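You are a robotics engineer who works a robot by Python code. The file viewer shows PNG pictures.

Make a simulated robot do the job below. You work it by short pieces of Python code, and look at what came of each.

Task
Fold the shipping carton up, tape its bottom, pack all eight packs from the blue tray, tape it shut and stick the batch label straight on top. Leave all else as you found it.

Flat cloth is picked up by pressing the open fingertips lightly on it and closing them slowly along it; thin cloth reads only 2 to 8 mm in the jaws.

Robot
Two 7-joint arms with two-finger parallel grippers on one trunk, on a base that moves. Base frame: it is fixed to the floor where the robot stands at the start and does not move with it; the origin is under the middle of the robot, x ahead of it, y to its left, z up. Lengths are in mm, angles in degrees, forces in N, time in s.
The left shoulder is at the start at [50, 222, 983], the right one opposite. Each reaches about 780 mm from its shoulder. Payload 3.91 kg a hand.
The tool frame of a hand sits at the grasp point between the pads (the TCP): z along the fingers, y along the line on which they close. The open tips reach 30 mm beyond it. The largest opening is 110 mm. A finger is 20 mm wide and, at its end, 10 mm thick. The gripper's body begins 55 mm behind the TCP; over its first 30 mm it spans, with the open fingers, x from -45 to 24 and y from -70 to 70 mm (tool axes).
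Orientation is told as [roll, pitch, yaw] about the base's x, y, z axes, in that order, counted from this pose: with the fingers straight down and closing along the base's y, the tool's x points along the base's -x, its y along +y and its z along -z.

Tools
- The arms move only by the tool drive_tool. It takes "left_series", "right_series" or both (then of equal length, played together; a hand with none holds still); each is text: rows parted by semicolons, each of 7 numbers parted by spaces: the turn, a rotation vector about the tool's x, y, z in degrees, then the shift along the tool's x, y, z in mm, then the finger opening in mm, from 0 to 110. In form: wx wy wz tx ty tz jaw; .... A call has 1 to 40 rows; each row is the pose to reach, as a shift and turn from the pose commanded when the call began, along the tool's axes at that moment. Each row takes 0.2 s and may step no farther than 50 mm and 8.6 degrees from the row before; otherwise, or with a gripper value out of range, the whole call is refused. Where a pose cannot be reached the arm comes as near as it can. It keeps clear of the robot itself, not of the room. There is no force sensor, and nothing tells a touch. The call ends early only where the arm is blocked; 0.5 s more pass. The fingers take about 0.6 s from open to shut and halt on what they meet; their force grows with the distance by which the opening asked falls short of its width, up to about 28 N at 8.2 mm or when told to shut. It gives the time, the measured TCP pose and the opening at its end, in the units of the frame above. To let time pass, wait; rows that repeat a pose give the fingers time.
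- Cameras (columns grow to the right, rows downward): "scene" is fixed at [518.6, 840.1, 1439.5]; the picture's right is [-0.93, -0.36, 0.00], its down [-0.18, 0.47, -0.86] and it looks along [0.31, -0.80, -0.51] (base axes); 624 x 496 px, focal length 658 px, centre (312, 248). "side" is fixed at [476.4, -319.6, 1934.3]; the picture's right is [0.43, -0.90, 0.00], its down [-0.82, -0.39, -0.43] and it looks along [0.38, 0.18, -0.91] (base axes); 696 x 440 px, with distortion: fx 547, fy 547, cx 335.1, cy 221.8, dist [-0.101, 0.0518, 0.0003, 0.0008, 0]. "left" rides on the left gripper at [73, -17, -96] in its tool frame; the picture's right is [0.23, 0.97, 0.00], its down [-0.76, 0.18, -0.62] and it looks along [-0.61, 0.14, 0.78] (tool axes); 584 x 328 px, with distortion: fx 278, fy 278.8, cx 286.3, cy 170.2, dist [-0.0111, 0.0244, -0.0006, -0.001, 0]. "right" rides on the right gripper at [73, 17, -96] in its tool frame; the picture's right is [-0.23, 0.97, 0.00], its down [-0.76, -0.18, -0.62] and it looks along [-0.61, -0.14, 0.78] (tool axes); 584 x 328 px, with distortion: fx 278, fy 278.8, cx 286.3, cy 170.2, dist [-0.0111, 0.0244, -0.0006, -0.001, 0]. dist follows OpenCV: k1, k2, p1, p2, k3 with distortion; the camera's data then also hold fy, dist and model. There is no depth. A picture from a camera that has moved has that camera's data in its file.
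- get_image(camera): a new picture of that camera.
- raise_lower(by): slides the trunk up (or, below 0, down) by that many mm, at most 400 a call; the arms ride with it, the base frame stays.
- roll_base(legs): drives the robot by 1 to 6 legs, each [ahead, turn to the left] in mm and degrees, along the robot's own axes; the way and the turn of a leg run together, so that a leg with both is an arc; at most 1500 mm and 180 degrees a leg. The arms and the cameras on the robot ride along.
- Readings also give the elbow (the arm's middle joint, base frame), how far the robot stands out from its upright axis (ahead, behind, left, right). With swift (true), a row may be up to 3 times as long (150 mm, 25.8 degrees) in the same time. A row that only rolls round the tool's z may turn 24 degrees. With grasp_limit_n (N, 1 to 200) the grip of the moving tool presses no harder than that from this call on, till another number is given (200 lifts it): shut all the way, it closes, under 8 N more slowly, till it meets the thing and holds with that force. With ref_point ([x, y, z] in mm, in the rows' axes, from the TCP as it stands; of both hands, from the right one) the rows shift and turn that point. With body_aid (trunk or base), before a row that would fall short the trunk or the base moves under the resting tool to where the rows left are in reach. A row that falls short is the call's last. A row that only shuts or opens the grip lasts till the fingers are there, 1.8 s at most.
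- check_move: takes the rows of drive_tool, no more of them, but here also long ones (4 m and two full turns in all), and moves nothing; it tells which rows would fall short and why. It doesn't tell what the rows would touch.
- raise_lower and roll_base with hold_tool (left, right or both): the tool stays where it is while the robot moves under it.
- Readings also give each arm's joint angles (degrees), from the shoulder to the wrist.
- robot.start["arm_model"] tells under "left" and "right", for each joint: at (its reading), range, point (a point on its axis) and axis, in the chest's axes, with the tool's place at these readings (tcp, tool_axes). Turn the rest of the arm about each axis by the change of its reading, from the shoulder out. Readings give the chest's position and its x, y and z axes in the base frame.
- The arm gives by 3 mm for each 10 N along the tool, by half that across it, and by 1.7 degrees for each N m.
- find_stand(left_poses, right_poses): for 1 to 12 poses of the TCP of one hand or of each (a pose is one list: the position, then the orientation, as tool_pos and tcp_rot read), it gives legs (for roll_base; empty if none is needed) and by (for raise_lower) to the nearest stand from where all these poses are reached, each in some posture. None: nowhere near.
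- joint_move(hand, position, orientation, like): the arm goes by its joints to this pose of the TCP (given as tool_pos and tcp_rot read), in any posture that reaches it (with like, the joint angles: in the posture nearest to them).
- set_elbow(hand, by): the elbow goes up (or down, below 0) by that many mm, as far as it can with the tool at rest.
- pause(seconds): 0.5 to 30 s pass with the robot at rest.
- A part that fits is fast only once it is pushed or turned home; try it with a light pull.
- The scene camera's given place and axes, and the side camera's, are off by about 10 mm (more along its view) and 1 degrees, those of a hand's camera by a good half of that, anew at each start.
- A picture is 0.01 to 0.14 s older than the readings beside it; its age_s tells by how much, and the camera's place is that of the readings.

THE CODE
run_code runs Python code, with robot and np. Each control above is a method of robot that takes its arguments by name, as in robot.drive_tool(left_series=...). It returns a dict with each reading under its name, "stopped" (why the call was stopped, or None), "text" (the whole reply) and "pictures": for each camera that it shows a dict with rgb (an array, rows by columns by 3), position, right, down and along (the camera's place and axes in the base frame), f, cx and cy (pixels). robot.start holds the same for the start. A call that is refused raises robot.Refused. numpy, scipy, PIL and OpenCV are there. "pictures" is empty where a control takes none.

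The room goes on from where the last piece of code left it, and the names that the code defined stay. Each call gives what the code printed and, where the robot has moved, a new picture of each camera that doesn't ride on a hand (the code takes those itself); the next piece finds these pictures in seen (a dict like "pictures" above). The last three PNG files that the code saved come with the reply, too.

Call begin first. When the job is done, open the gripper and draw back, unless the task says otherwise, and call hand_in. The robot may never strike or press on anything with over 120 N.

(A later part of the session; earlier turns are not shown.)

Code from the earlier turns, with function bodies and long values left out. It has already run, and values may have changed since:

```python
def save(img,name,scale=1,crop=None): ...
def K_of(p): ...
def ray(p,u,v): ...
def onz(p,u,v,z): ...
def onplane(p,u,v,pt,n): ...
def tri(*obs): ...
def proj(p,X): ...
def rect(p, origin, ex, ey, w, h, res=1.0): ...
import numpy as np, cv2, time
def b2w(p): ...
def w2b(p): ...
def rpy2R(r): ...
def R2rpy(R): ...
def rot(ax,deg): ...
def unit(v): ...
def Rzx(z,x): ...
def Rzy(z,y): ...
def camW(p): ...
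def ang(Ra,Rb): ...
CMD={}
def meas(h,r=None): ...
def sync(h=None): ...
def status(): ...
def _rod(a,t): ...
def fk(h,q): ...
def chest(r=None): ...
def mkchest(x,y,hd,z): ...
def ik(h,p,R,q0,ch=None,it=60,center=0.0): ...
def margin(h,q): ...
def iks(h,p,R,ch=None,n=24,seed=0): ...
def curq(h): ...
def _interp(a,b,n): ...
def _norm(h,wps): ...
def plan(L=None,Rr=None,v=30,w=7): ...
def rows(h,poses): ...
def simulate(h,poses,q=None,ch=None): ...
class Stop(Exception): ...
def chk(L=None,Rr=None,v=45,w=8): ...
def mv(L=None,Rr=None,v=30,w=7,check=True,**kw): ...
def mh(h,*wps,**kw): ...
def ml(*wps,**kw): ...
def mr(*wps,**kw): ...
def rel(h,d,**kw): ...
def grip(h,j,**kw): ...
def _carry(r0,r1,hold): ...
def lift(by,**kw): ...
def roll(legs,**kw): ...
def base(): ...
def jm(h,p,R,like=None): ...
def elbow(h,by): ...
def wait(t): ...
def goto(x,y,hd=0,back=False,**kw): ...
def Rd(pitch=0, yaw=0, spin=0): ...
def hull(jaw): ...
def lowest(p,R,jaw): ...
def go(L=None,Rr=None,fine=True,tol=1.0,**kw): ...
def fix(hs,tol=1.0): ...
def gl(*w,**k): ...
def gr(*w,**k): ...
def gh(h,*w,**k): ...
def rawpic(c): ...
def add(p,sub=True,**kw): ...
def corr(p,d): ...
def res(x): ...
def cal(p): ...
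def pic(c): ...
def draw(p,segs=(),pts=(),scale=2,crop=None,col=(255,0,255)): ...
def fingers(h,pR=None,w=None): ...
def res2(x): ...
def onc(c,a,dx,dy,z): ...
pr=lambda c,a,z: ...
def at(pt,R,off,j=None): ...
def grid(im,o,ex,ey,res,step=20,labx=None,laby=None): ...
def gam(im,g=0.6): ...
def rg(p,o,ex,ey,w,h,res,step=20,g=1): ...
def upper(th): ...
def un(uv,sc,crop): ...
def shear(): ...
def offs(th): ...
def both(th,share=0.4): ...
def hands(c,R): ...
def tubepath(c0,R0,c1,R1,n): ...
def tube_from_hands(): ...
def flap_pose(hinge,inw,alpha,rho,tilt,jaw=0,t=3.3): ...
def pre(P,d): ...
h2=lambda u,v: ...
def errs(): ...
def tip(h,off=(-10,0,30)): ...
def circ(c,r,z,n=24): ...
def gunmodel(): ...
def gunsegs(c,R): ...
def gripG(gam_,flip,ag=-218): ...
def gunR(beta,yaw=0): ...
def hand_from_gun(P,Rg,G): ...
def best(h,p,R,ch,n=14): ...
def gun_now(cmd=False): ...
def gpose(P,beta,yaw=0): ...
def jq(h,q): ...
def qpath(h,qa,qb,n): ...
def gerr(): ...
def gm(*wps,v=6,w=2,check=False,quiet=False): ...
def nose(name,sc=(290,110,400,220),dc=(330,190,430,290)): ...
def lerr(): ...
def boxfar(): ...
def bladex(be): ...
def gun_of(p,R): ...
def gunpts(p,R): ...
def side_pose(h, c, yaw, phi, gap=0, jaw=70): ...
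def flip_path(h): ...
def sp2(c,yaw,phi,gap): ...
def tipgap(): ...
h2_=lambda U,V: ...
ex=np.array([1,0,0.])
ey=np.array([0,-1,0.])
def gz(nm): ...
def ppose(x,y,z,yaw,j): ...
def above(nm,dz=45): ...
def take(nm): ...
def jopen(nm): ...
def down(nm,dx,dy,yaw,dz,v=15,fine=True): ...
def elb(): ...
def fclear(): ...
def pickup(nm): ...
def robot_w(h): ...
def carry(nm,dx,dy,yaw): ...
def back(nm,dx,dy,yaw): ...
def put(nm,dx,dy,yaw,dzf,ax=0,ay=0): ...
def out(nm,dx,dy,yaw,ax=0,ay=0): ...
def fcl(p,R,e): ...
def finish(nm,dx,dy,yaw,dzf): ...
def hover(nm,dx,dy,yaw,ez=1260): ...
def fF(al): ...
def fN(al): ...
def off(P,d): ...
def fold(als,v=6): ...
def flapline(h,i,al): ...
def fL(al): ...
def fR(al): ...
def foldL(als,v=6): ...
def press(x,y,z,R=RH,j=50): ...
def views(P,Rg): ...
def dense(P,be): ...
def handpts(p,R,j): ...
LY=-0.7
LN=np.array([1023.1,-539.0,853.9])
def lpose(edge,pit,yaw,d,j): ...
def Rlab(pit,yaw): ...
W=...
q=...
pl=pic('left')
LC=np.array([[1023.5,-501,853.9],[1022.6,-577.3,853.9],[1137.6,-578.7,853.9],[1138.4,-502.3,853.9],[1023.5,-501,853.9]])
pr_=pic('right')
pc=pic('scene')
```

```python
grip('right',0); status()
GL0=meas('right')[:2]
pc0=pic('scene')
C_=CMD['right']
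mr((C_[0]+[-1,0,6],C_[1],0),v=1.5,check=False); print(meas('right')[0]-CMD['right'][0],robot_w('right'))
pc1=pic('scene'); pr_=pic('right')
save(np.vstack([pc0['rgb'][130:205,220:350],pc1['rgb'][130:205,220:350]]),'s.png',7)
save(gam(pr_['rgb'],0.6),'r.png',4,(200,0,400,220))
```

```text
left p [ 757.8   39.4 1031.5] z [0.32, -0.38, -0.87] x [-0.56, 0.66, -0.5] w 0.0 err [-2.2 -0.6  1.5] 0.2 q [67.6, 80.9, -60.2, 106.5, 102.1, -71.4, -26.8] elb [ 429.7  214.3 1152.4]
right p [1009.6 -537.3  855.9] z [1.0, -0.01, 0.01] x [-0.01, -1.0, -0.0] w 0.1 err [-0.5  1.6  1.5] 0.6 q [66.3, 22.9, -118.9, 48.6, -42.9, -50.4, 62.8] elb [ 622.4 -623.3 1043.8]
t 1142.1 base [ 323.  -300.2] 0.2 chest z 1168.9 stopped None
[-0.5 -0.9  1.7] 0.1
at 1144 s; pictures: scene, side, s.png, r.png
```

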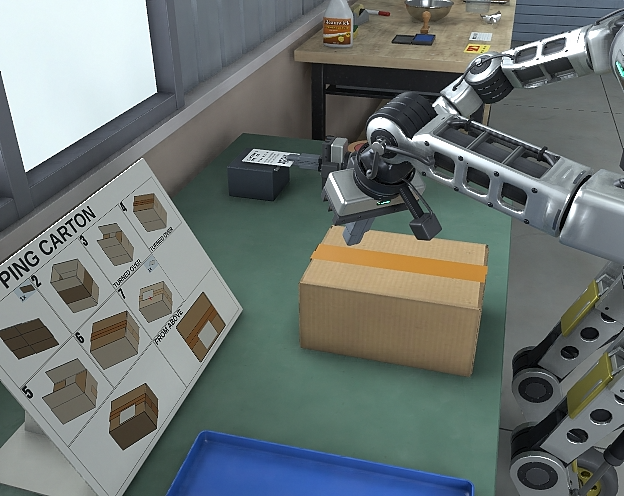

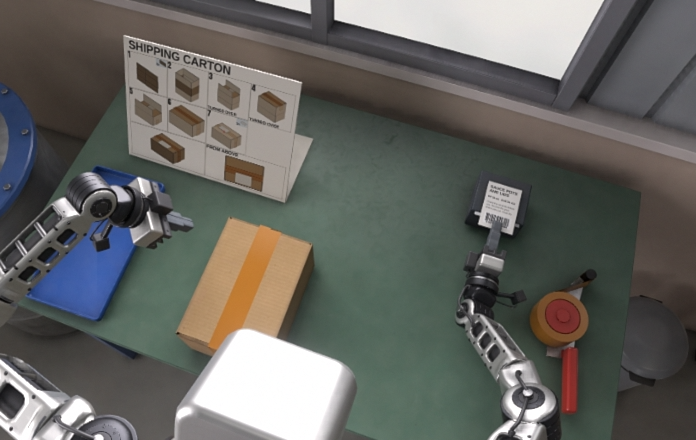

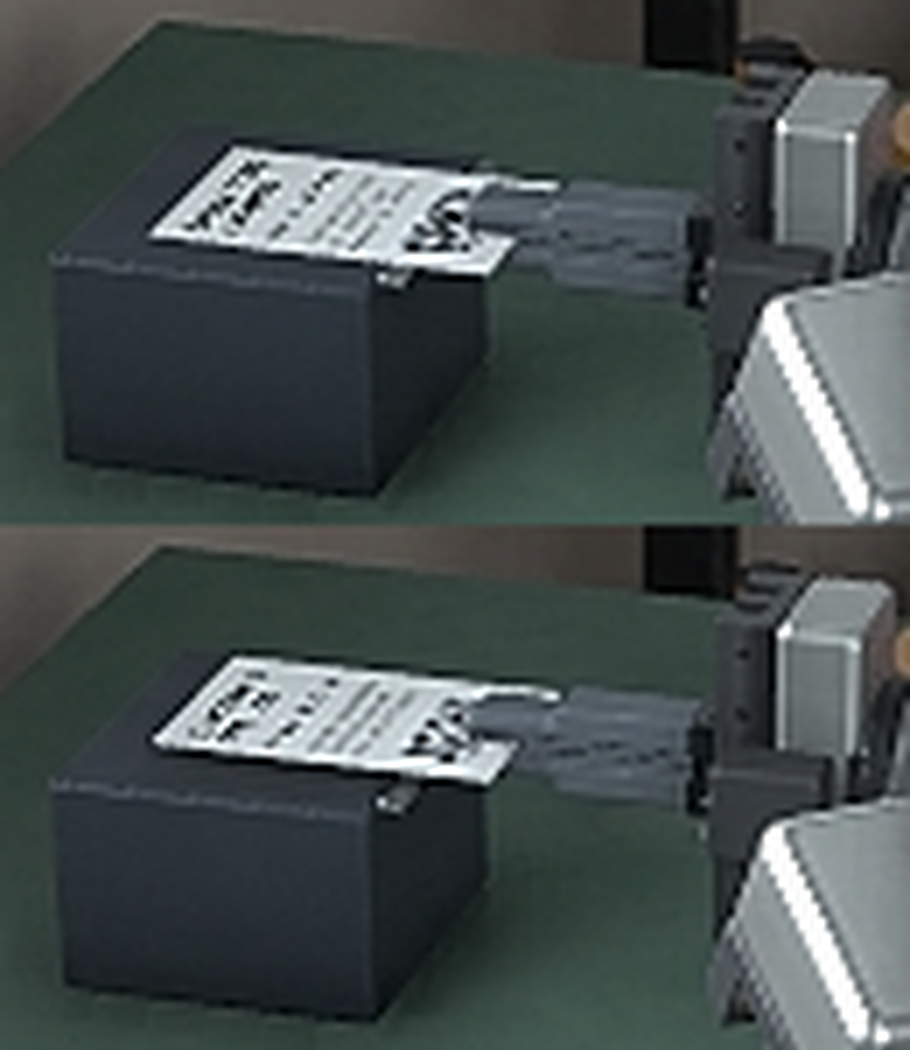

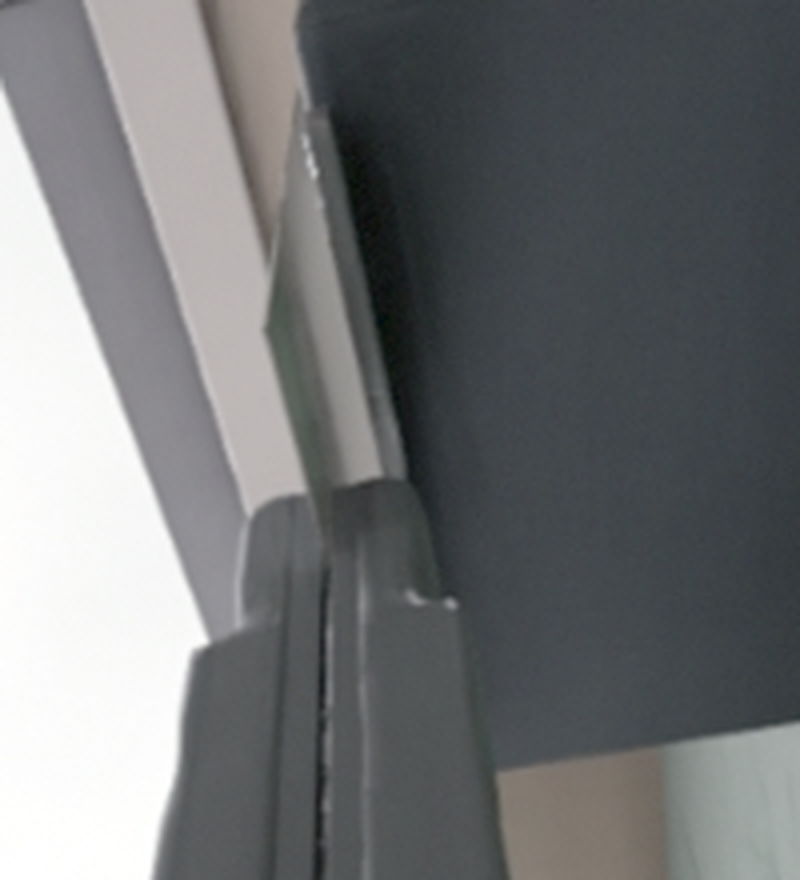

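```python
p_,R_=GL0
LREL=(R_.T@(np.array([1023.1,-539.0,855.5])-p_), R_.T@rot('z',LY))   # near-edge middle and label axes in tool frame
print(LREL)
gr((p_+[-10,0,40],R_,0),v=10,fine=False)
gr((np.array([880,-470,1000.]),Rlab(11,0),0),v=20,fine=False)
gl((np.array([760,-20,1060.]),Rd(20,-60,0),36),fine=False)
roll([[-330,0],[0,40],[156,0],[0,-40]])
status()
def label_now(cmd=False):
    p,R=CMD['right'][:2] if cmd else meas('right')[:2]
    return p+R@LREL[0],R@LREL[1]
def lrect(e,Rl,L=115,Wd=76.4): return np.array([e+Rl@np.array(v) for v in [[0,Wd/2,0],[0,-Wd/2,0],[L,-Wd/2,0],[L,Wd/2,0],[0,Wd/2,0]]])
ps=pic('side'); e,Rl=label_now(); print(e,Rl)
u,v=np.ravel(proj(ps,e+Rl[:,0]*57)); save(draw(ps,[lrect(e,Rl)],scale=7,crop=(int(u)-60,int(v)-60,int(u)+60,int(v)+60)),'d.png')
```

```text
(array([ 1.6,  0.5, 13.5]), array([[ 0., -1., -0.],
       [ 0.,  0., -1.],
       [ 1.,  0.,  0.]]))
left p [ 553.7   71.7 1060.2] z [0.17, -0.3, -0.94] x [-0.46, 0.82, -0.34] w 36.1 err [0. 0. 0.] 0.0 q [74.0, 66.2, -57.4, 106.0, 96.0, -90.2, -21.1] elb [ 295.1  282.5 1142.8]
right p [ 664.  -379.2 1002.8] z [0.98, -0.02, -0.2] x [-0.02, -1.0, 0.0] w 0.1 err [0. 0. 0.] 0.0 q [89.7, 42.9, -117.1, 113.4, -8.2, -70.5, 22.4] elb [ 380.1 -619.5 1161.7]
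t 1155.1 base [ 103.7 -199.3] -1.0 chest z 1173.0 stopped None
[ 677.1 -381.1  999.6] [[ 1.   0.   0.2]
 [-0.   1.   0. ]
 [-0.2 -0.   1. ]]
at 1155 s; pictures: scene, side, d.png
```

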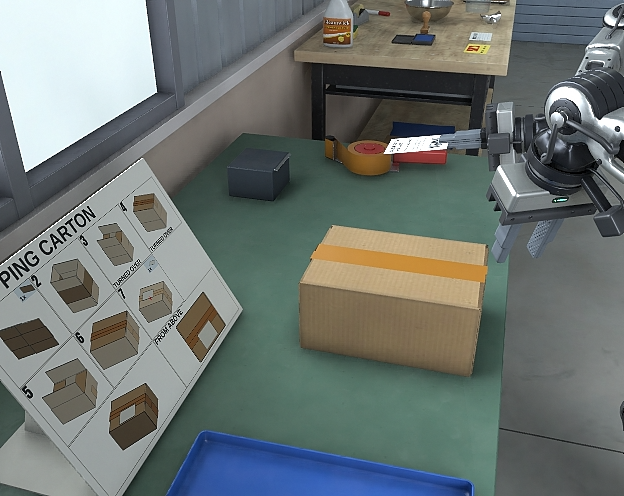

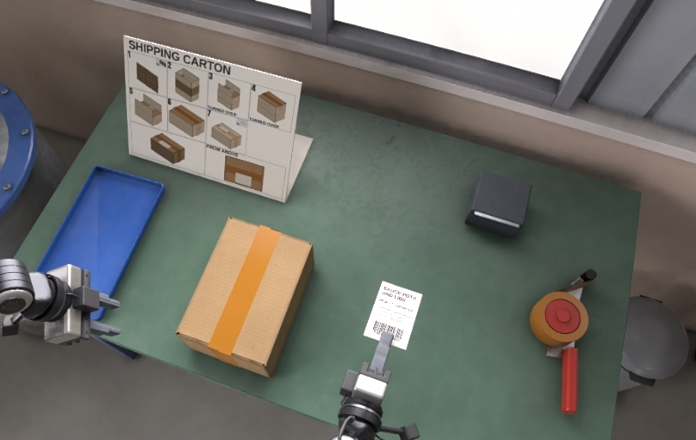

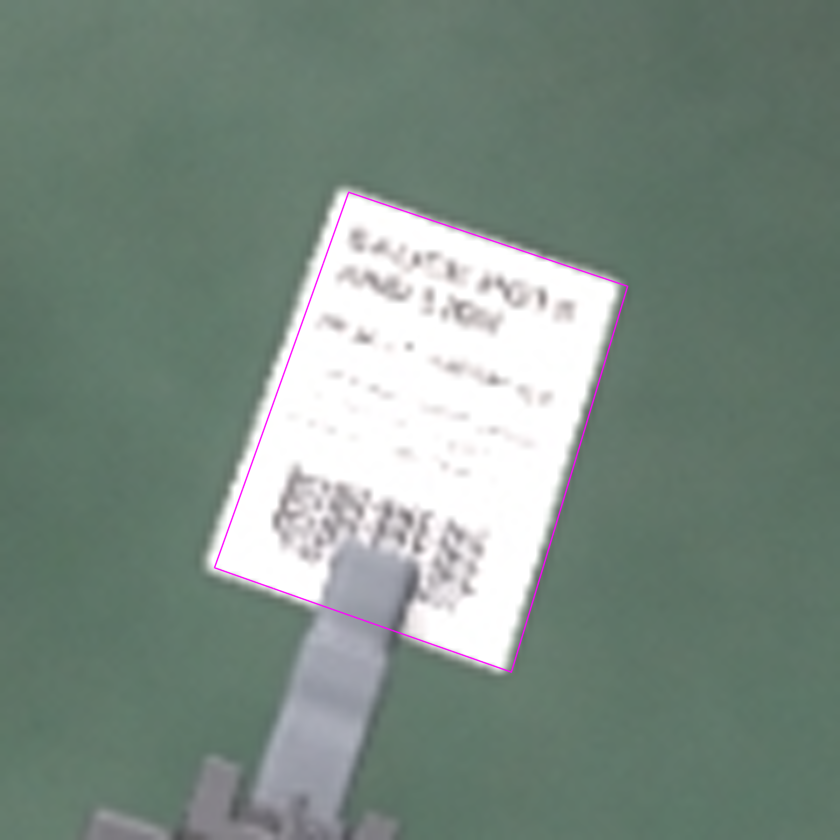

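```python
LREL=(np.array([0.8,0,13.5]),np.array([[0,-1.,0],[0,0,-1],[1,0,0]])@rot('z',0.0))
print((R_.T@rot('z',LY)).round(4))
def lhand(far,pit,yaw,j=0,L=115):
    Rl=rot('z',yaw)@rot('y',pit); R=Rl@LREL[1].T
    e=np.array(far,float)-Rl[:,0]*L
    return (e-R@LREL[0],R,j)
roll([[28,1]])
FAR=np.array([768.5,-136.3,906.8])
w=lhand(FAR,11,0); print(w[0]); H=handpts(*w); 
print(chk(Rr=[lhand(FAR+[-15,0,70],11,0),lhand(FAR+[-10,0,20],11,0),w]))
gl((np.array([715,20,985.]),Rd(35,-90,0),110),fine=False)
gr(lhand(FAR+[-15,0,75],11,0),v=25,fine=False)
gr(lhand(FAR+[-8,0,20],11,0),v=8)
status()
ps=pic('side'); e,Rl=label_now()
save(rg(ps,np.array([560,35,904.7]),ex,ey,320,250,0.3),'d.png')
pl=pic('left'); save(draw(pl,[lrect(e,Rl)],scale=2),'l.png')
pr_=pic('right'); save(draw(pr_,[lrect(e,Rl)],scale=2),'r.png')
```

```text
[[ 0. -1. -0.]
 [ 0.  0. -1.]
 [ 1.  0.  0.]]
[ 642.4 -135.5  931.3]
every row is in reach
left p [713.6  20.7 987. ] z [-0.0, -0.57, -0.82] x [-0.0, 0.82, -0.57] w 109.8 err [-1.4  0.7  2. ] 0.3 q [73.2, 33.8, -58.0, 52.0, 99.0, -89.9, -75.2] elb [ 426.9  172.1 1106. ]
right p [ 636.1 -134.3  950.6] z [0.98, 0.0, -0.19] x [0.0, -1.0, 0.0] w 0.1 err [ 1.8  1.2 -0.7] 0.2 q [76.3, -0.7, -112.5, 92.5, -2.3, -94.4, 22.3] elb [ 470.3 -399.4 1097.1]
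t 1163.0 base [ 133.7 -203.5] 0.3 chest z 1172.1 stopped None
at 1163 s; pictures: scene, side, d.png, l.png, r.png
```

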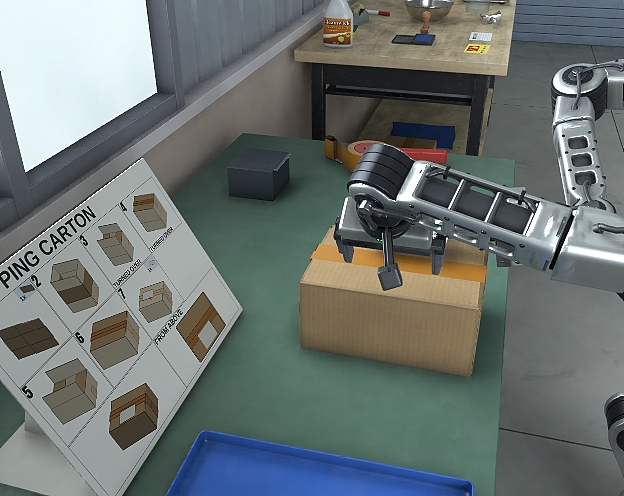

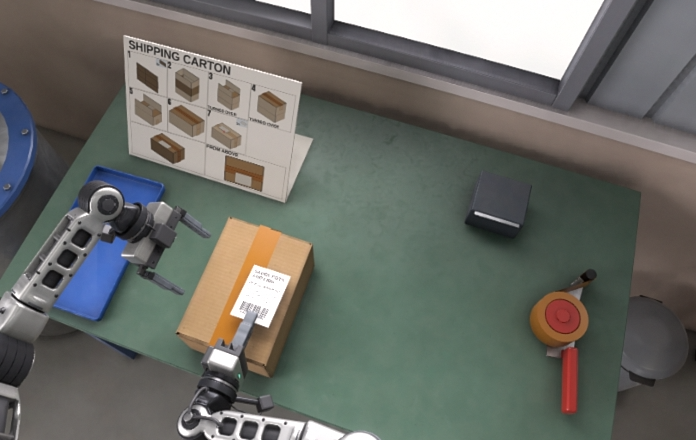

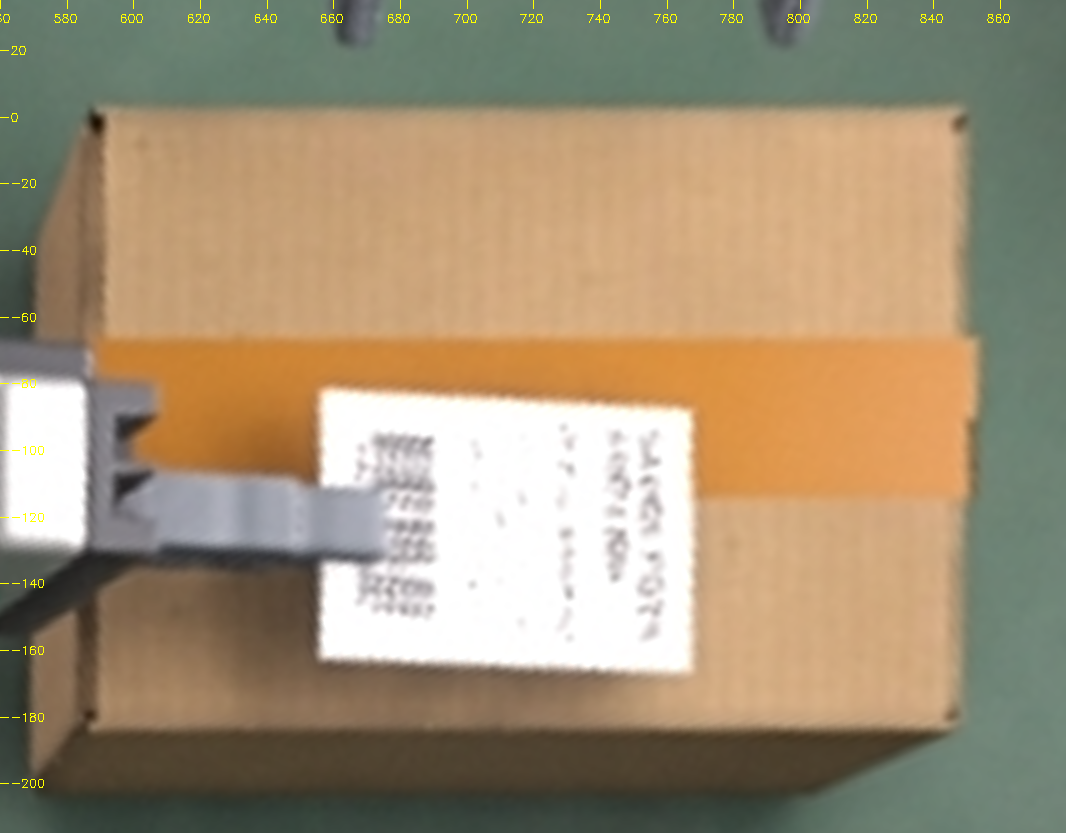

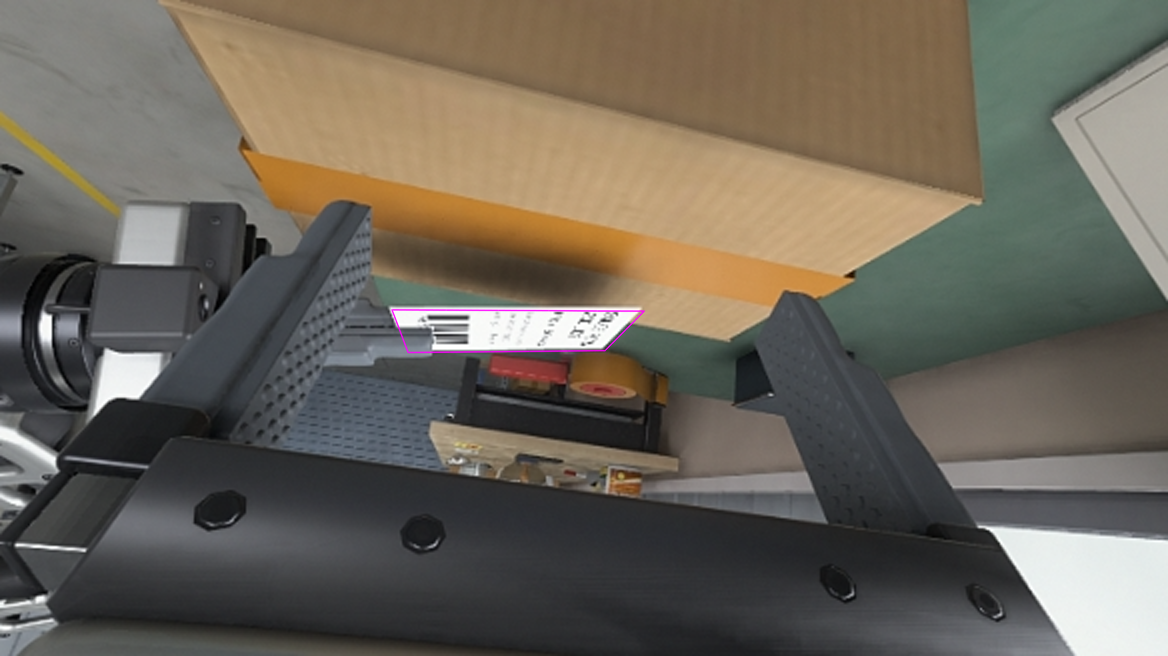

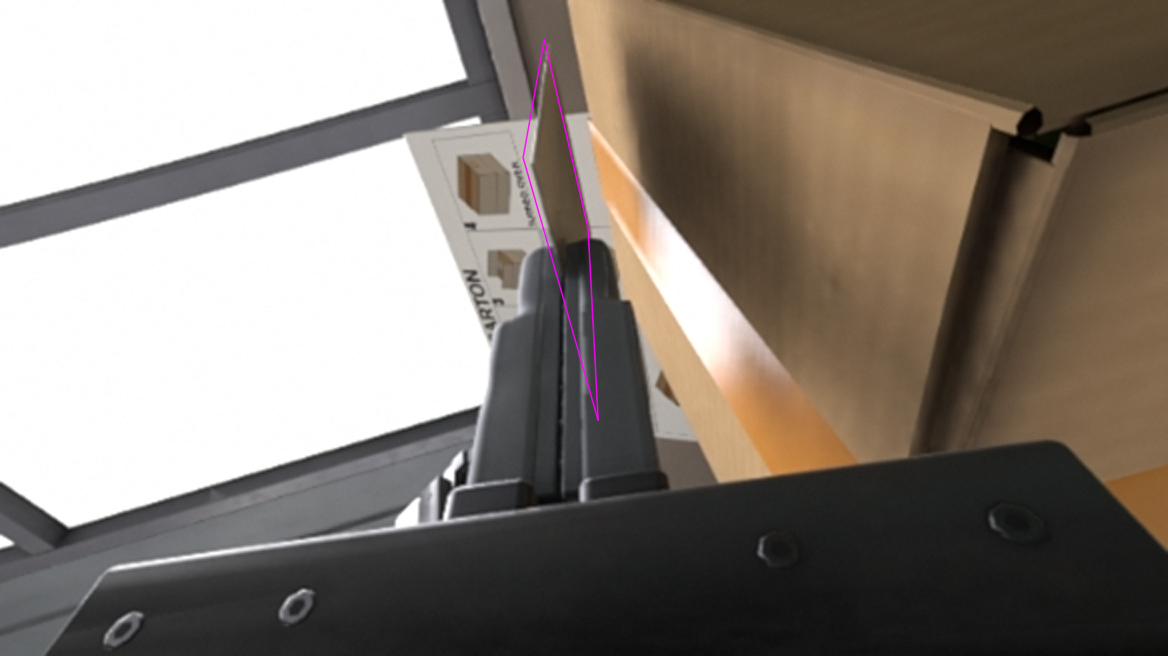

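```python
gl((np.array([630,10,985.]),Rd(35,-90,0),110),fine=False)
gr(lhand(FAR+[-3,0,8],11,0),v=4,tol=0.7)
status()
e,Rl=label_now(); print(e,e+Rl[:,0]*115, np.degrees(np.arctan2(Rl[1,0],Rl[0,0])),np.degrees(np.arcsin(Rl[2,1])))
pl=pic('left'); save(draw(pl,[lrect(e,Rl)],scale=2),'l.png')
save(rg(pl,np.array([540,-112,1000.]),ex,np.array([0,0,-1.]),250,150,0.25,10),'a.png')
pr_=pic('right'); save(pr_['rgb'],'r.png',2)
```

```text
left p [631.8   8.6 983.9] z [-0.0, -0.57, -0.82] x [-0.0, 0.82, -0.57] w 109.8 err [ 1.8 -1.4 -1.1] 0.1 q [63.8, 49.0, -56.4, 84.0, 102.1, -83.7, -60.6] elb [ 373.8  233.5 1091.6]
right p [ 639.5 -136.1  939.8] z [0.98, 0.0, -0.19] x [0.0, -1.0, 0.0] w 0.1 err [ 0.1 -0.6  0.5] 0.2 q [74.9, -0.8, -113.3, 90.2, -3.5, -92.9, 23.2] elb [ 468.2 -400.2 1087.6]
t 1165.9 base [ 133.7 -203.5] 0.3 chest z 1173.9 stopped None
[ 652.7 -136.9  937.3] [ 765.7 -136.7  915.7] 0.10000000000000576 0.0
at 1166 s; pictures: scene, side, l.png, a.png, r.png
```

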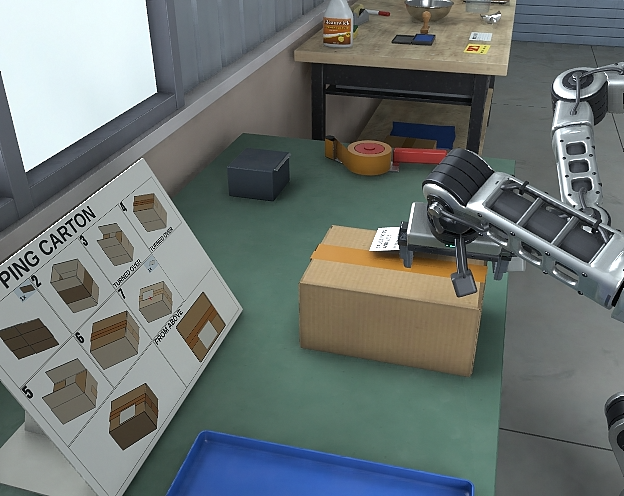

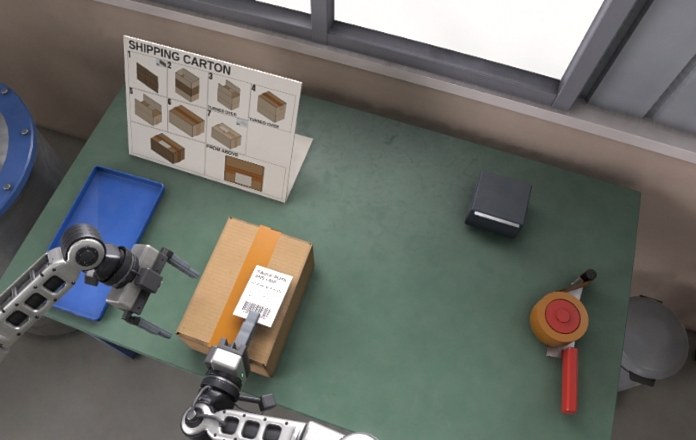

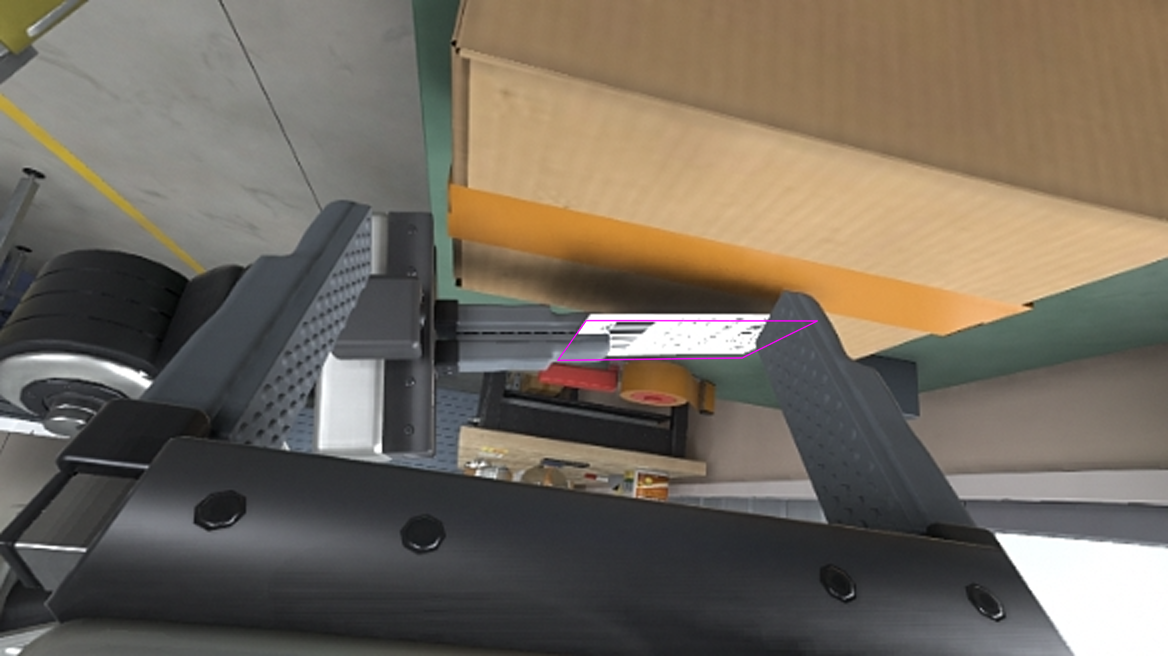

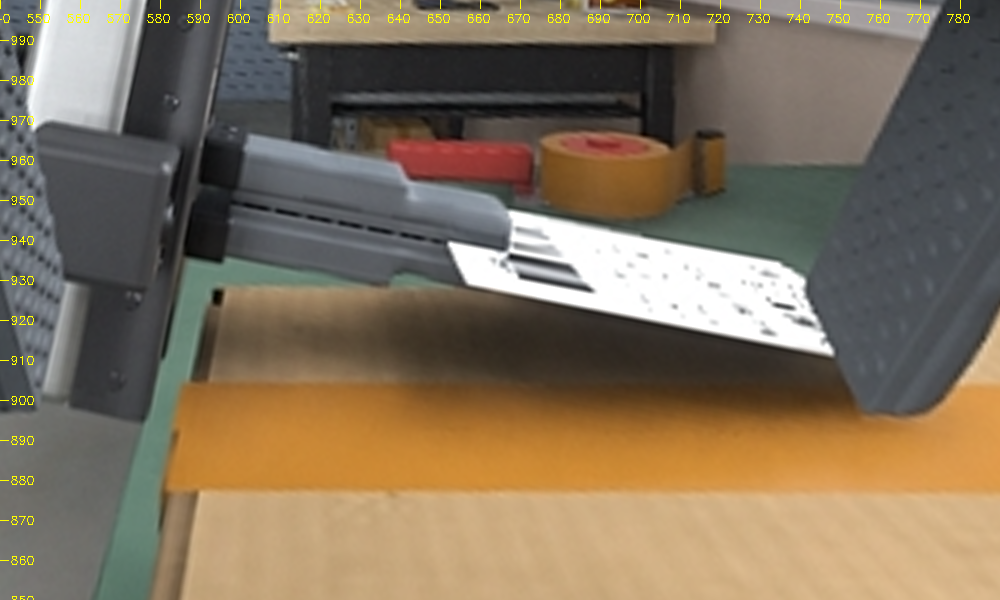

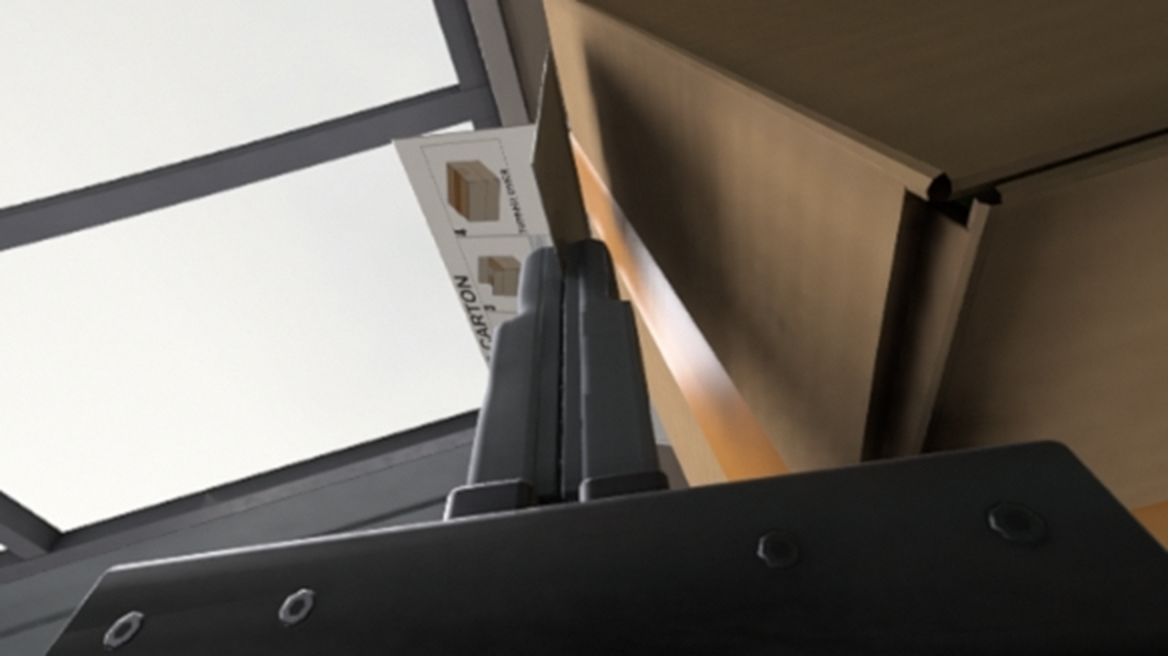

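```python
gl((np.array([745,0,975.]),Rd(42,-90,0),110),fine=False)
FAR=np.array([767.5,-136.0,908.2])
gr(lhand(FAR,9.5,0),v=2,w=0.5,tol=0.7)
status()
e,Rl=label_now(); print(e,e+Rl[:,0]*115, np.degrees(np.arctan2(Rl[1,0],Rl[0,0])),np.degrees(np.arcsin(Rl[2,1])))
pl=pic('left'); save(draw(pl,[lrect(e,Rl)],scale=2),'l.png')
pr_=pic('right'); save(pr_['rgb'],'r.png',5,(230,0,400,170))
ps=pic('side'); 
save(rg(ps,np.array([560,35,904.7]),ex,ey,320,250,0.3),'d.png')
```

```text
left p [744.9  -0.7 975.1] z [0.0, -0.67, -0.74] x [0.0, 0.74, -0.67] w 109.8 err [-0.1 -0.7  0.1] 0.3 q [75.3, 23.3, -55.4, 31.2, 100.7, -89.7, -86.5] elb [ 454.2  124.5 1113.4]
right p [ 642.1 -134.1  929.1] z [0.99, 0.0, -0.16] x [0.0, -1.0, -0.01] w 0.1 err [ 1.3  1.1 -0.3] 0.4 q [73.4, -1.6, -114.6, 87.9, -5.9, -92.5, 24.8] elb [ 466.7 -395.  1079.4]
t 1169.6 base [ 133.7 -203.5] 0.3 chest z 1173.9 stopped None
[ 655.4 -134.8  926.9] [ 768.9 -134.3  908.1] 0.24966443857258847 0.3000000000000048
at 1170 s; pictures: scene, side, l.png, r.png, d.png
```

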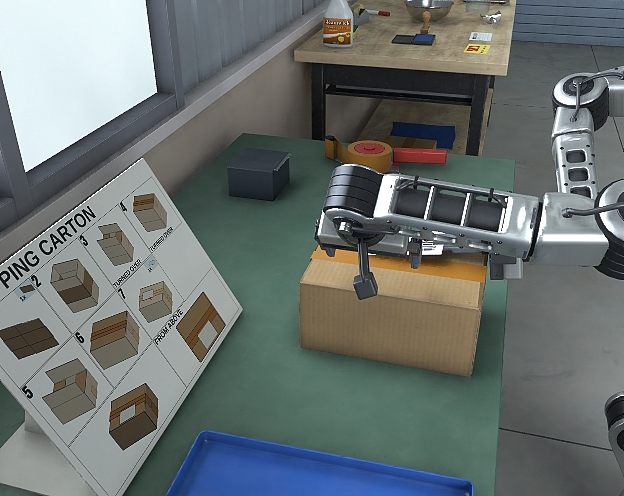

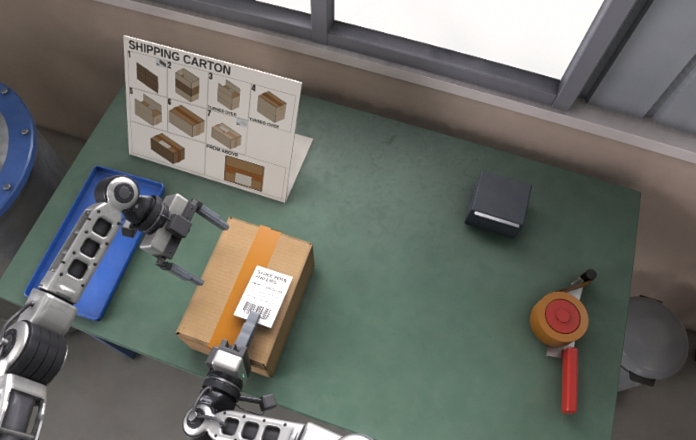

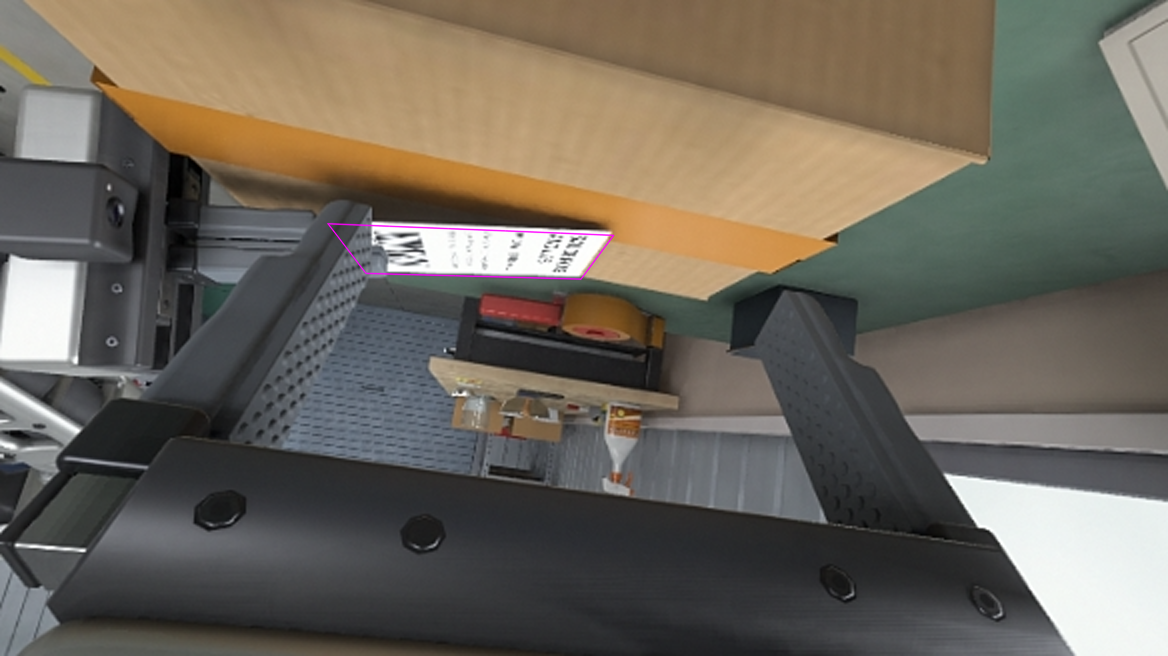

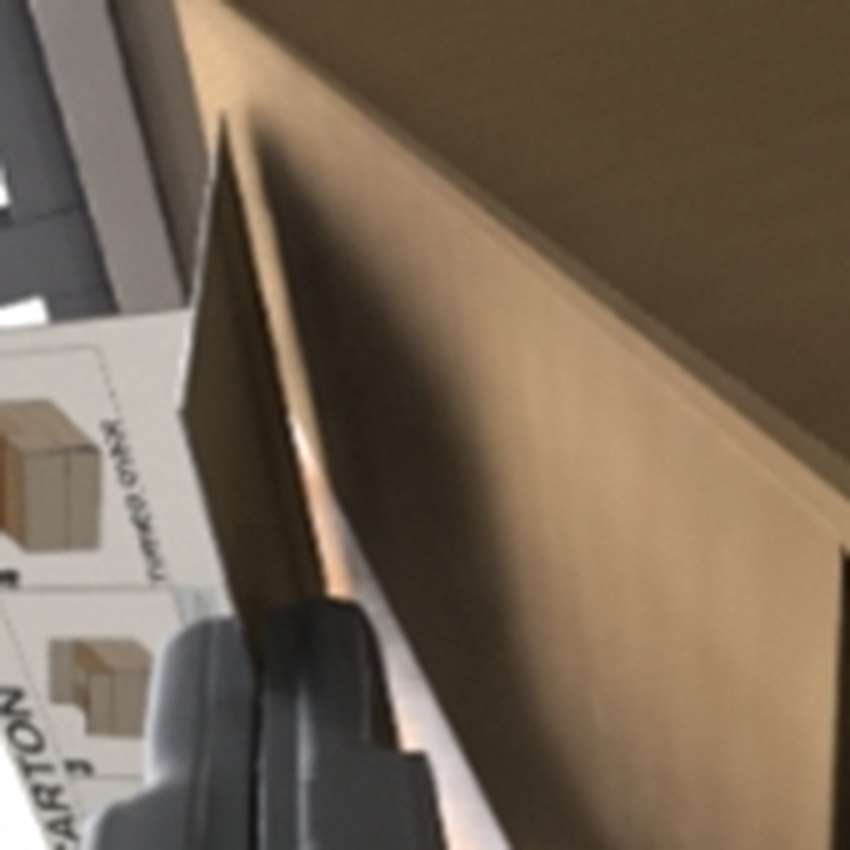

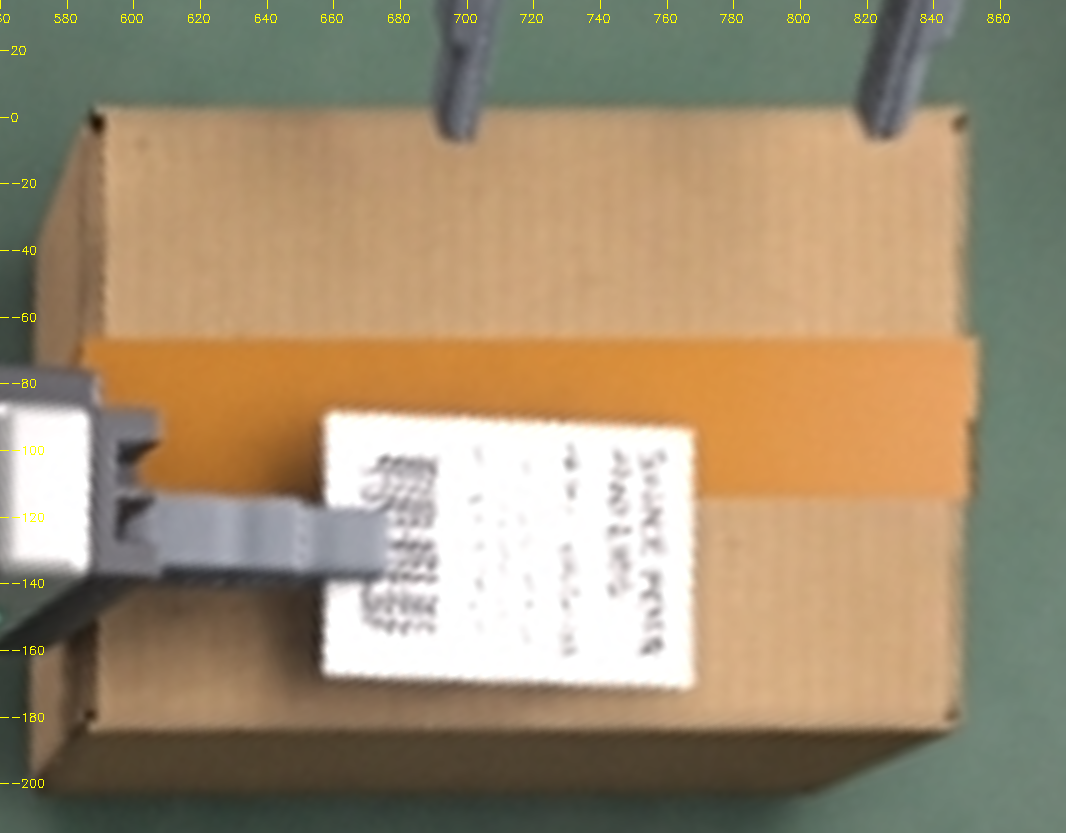

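```python
C_=CMD['right']
mr((C_[0]+[0,-3,0],C_[1],0),v=1,check=False)
mr((C_[0]+[0,-3,-1.3],C_[1],0),v=1,check=False)
e,Rl=label_now(); print(e,e+Rl[:,0]*115)
a0=pic('right'); s0=pic('side'); l0=pic('left')
grip('right',4.5); print(robot_w('right'))
a1=pic('right'); s1=pic('side'); l1=pic('left')
save(np.hstack([a0['rgb'][0:170,230:370],a1['rgb'][0:170,230:370]]),'r.png',4.5)
save(np.hstack([np.array(rg(s,np.array([630,-60,904.7]),ex,ey,160,135,0.25,10)) for s in (s0,s1)]),'d.png')
save(np.vstack([l0['rgb'][80:160,130:330],l1['rgb'][80:160,130:330]]),'l.png',5)
```

```text
[ 655.3 -139.3  926.2] [ 768.8 -139.2  907.9]
4.1
at 1172 s; pictures: scene, side, r.png, d.png, l.png
```

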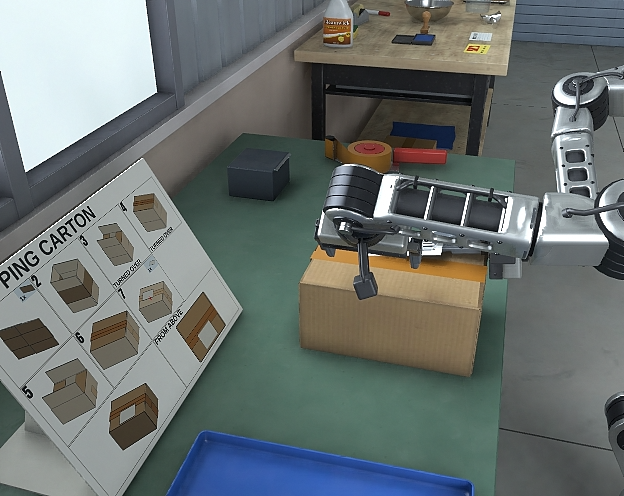

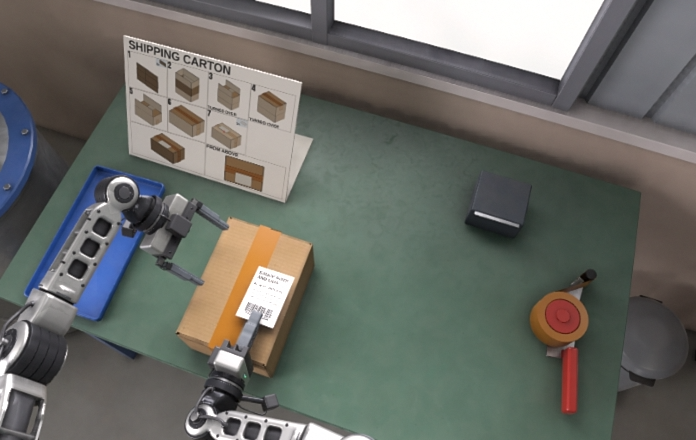

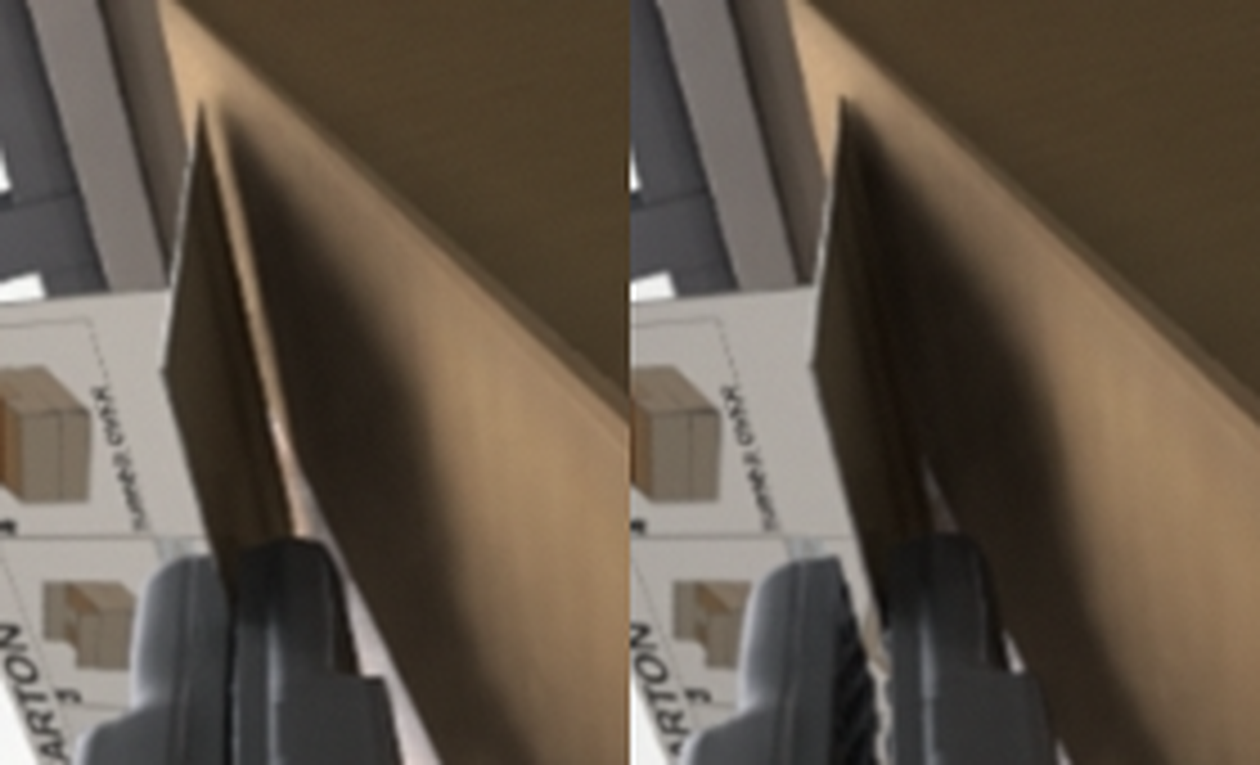

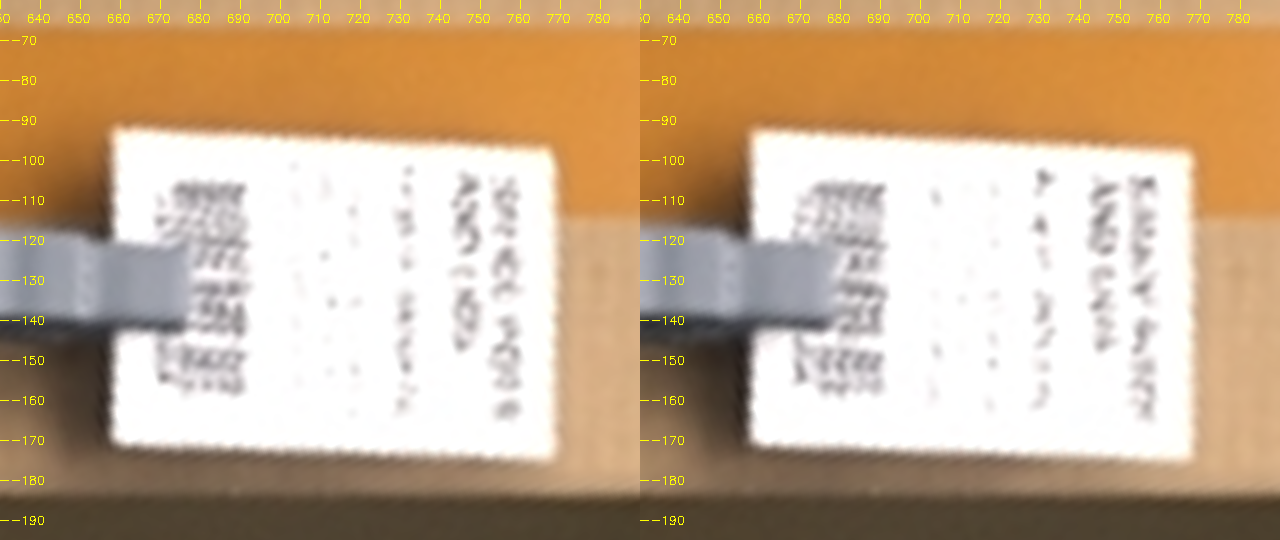

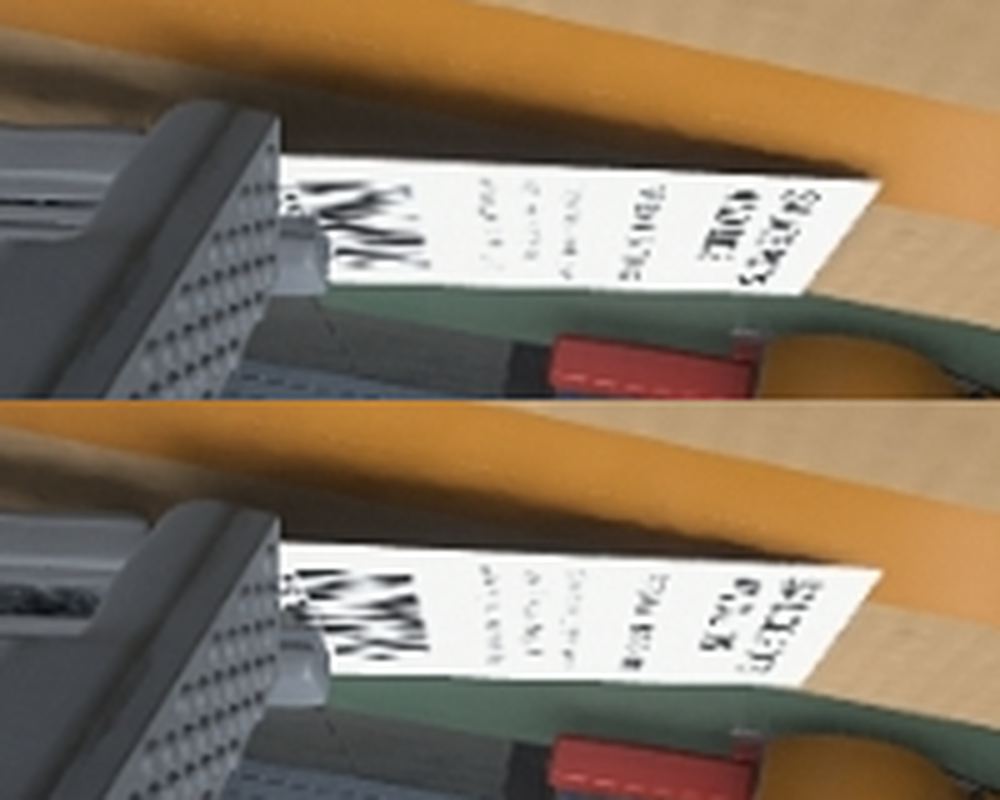

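```python
C_=CMD['right']
mr((C_[0]+[-3,0,0.3],C_[1],4.5),v=1,check=False); print(meas('right')[0])
a2=pic('right'); s2=pic('side'); l2=pic('left')
save(np.hstack([a1['rgb'][0:170,230:370],a2['rgb'][0:170,230:370]]),'r.png',4.5)
save(np.hstack([np.array(rg(s,np.array([630,-60,904.7]),ex,ey,160,135,0.25,10)) for s in (s1,s2)]),'d.png')
save(np.vstack([l1['rgb'][80:160,130:330],l2['rgb'][80:160,130:330]]),'l.png',5)
```

```text
[ 638.3 -138.4  928.5]
at 1173 s; pictures: scene, side, r.png, d.png, l.png
```

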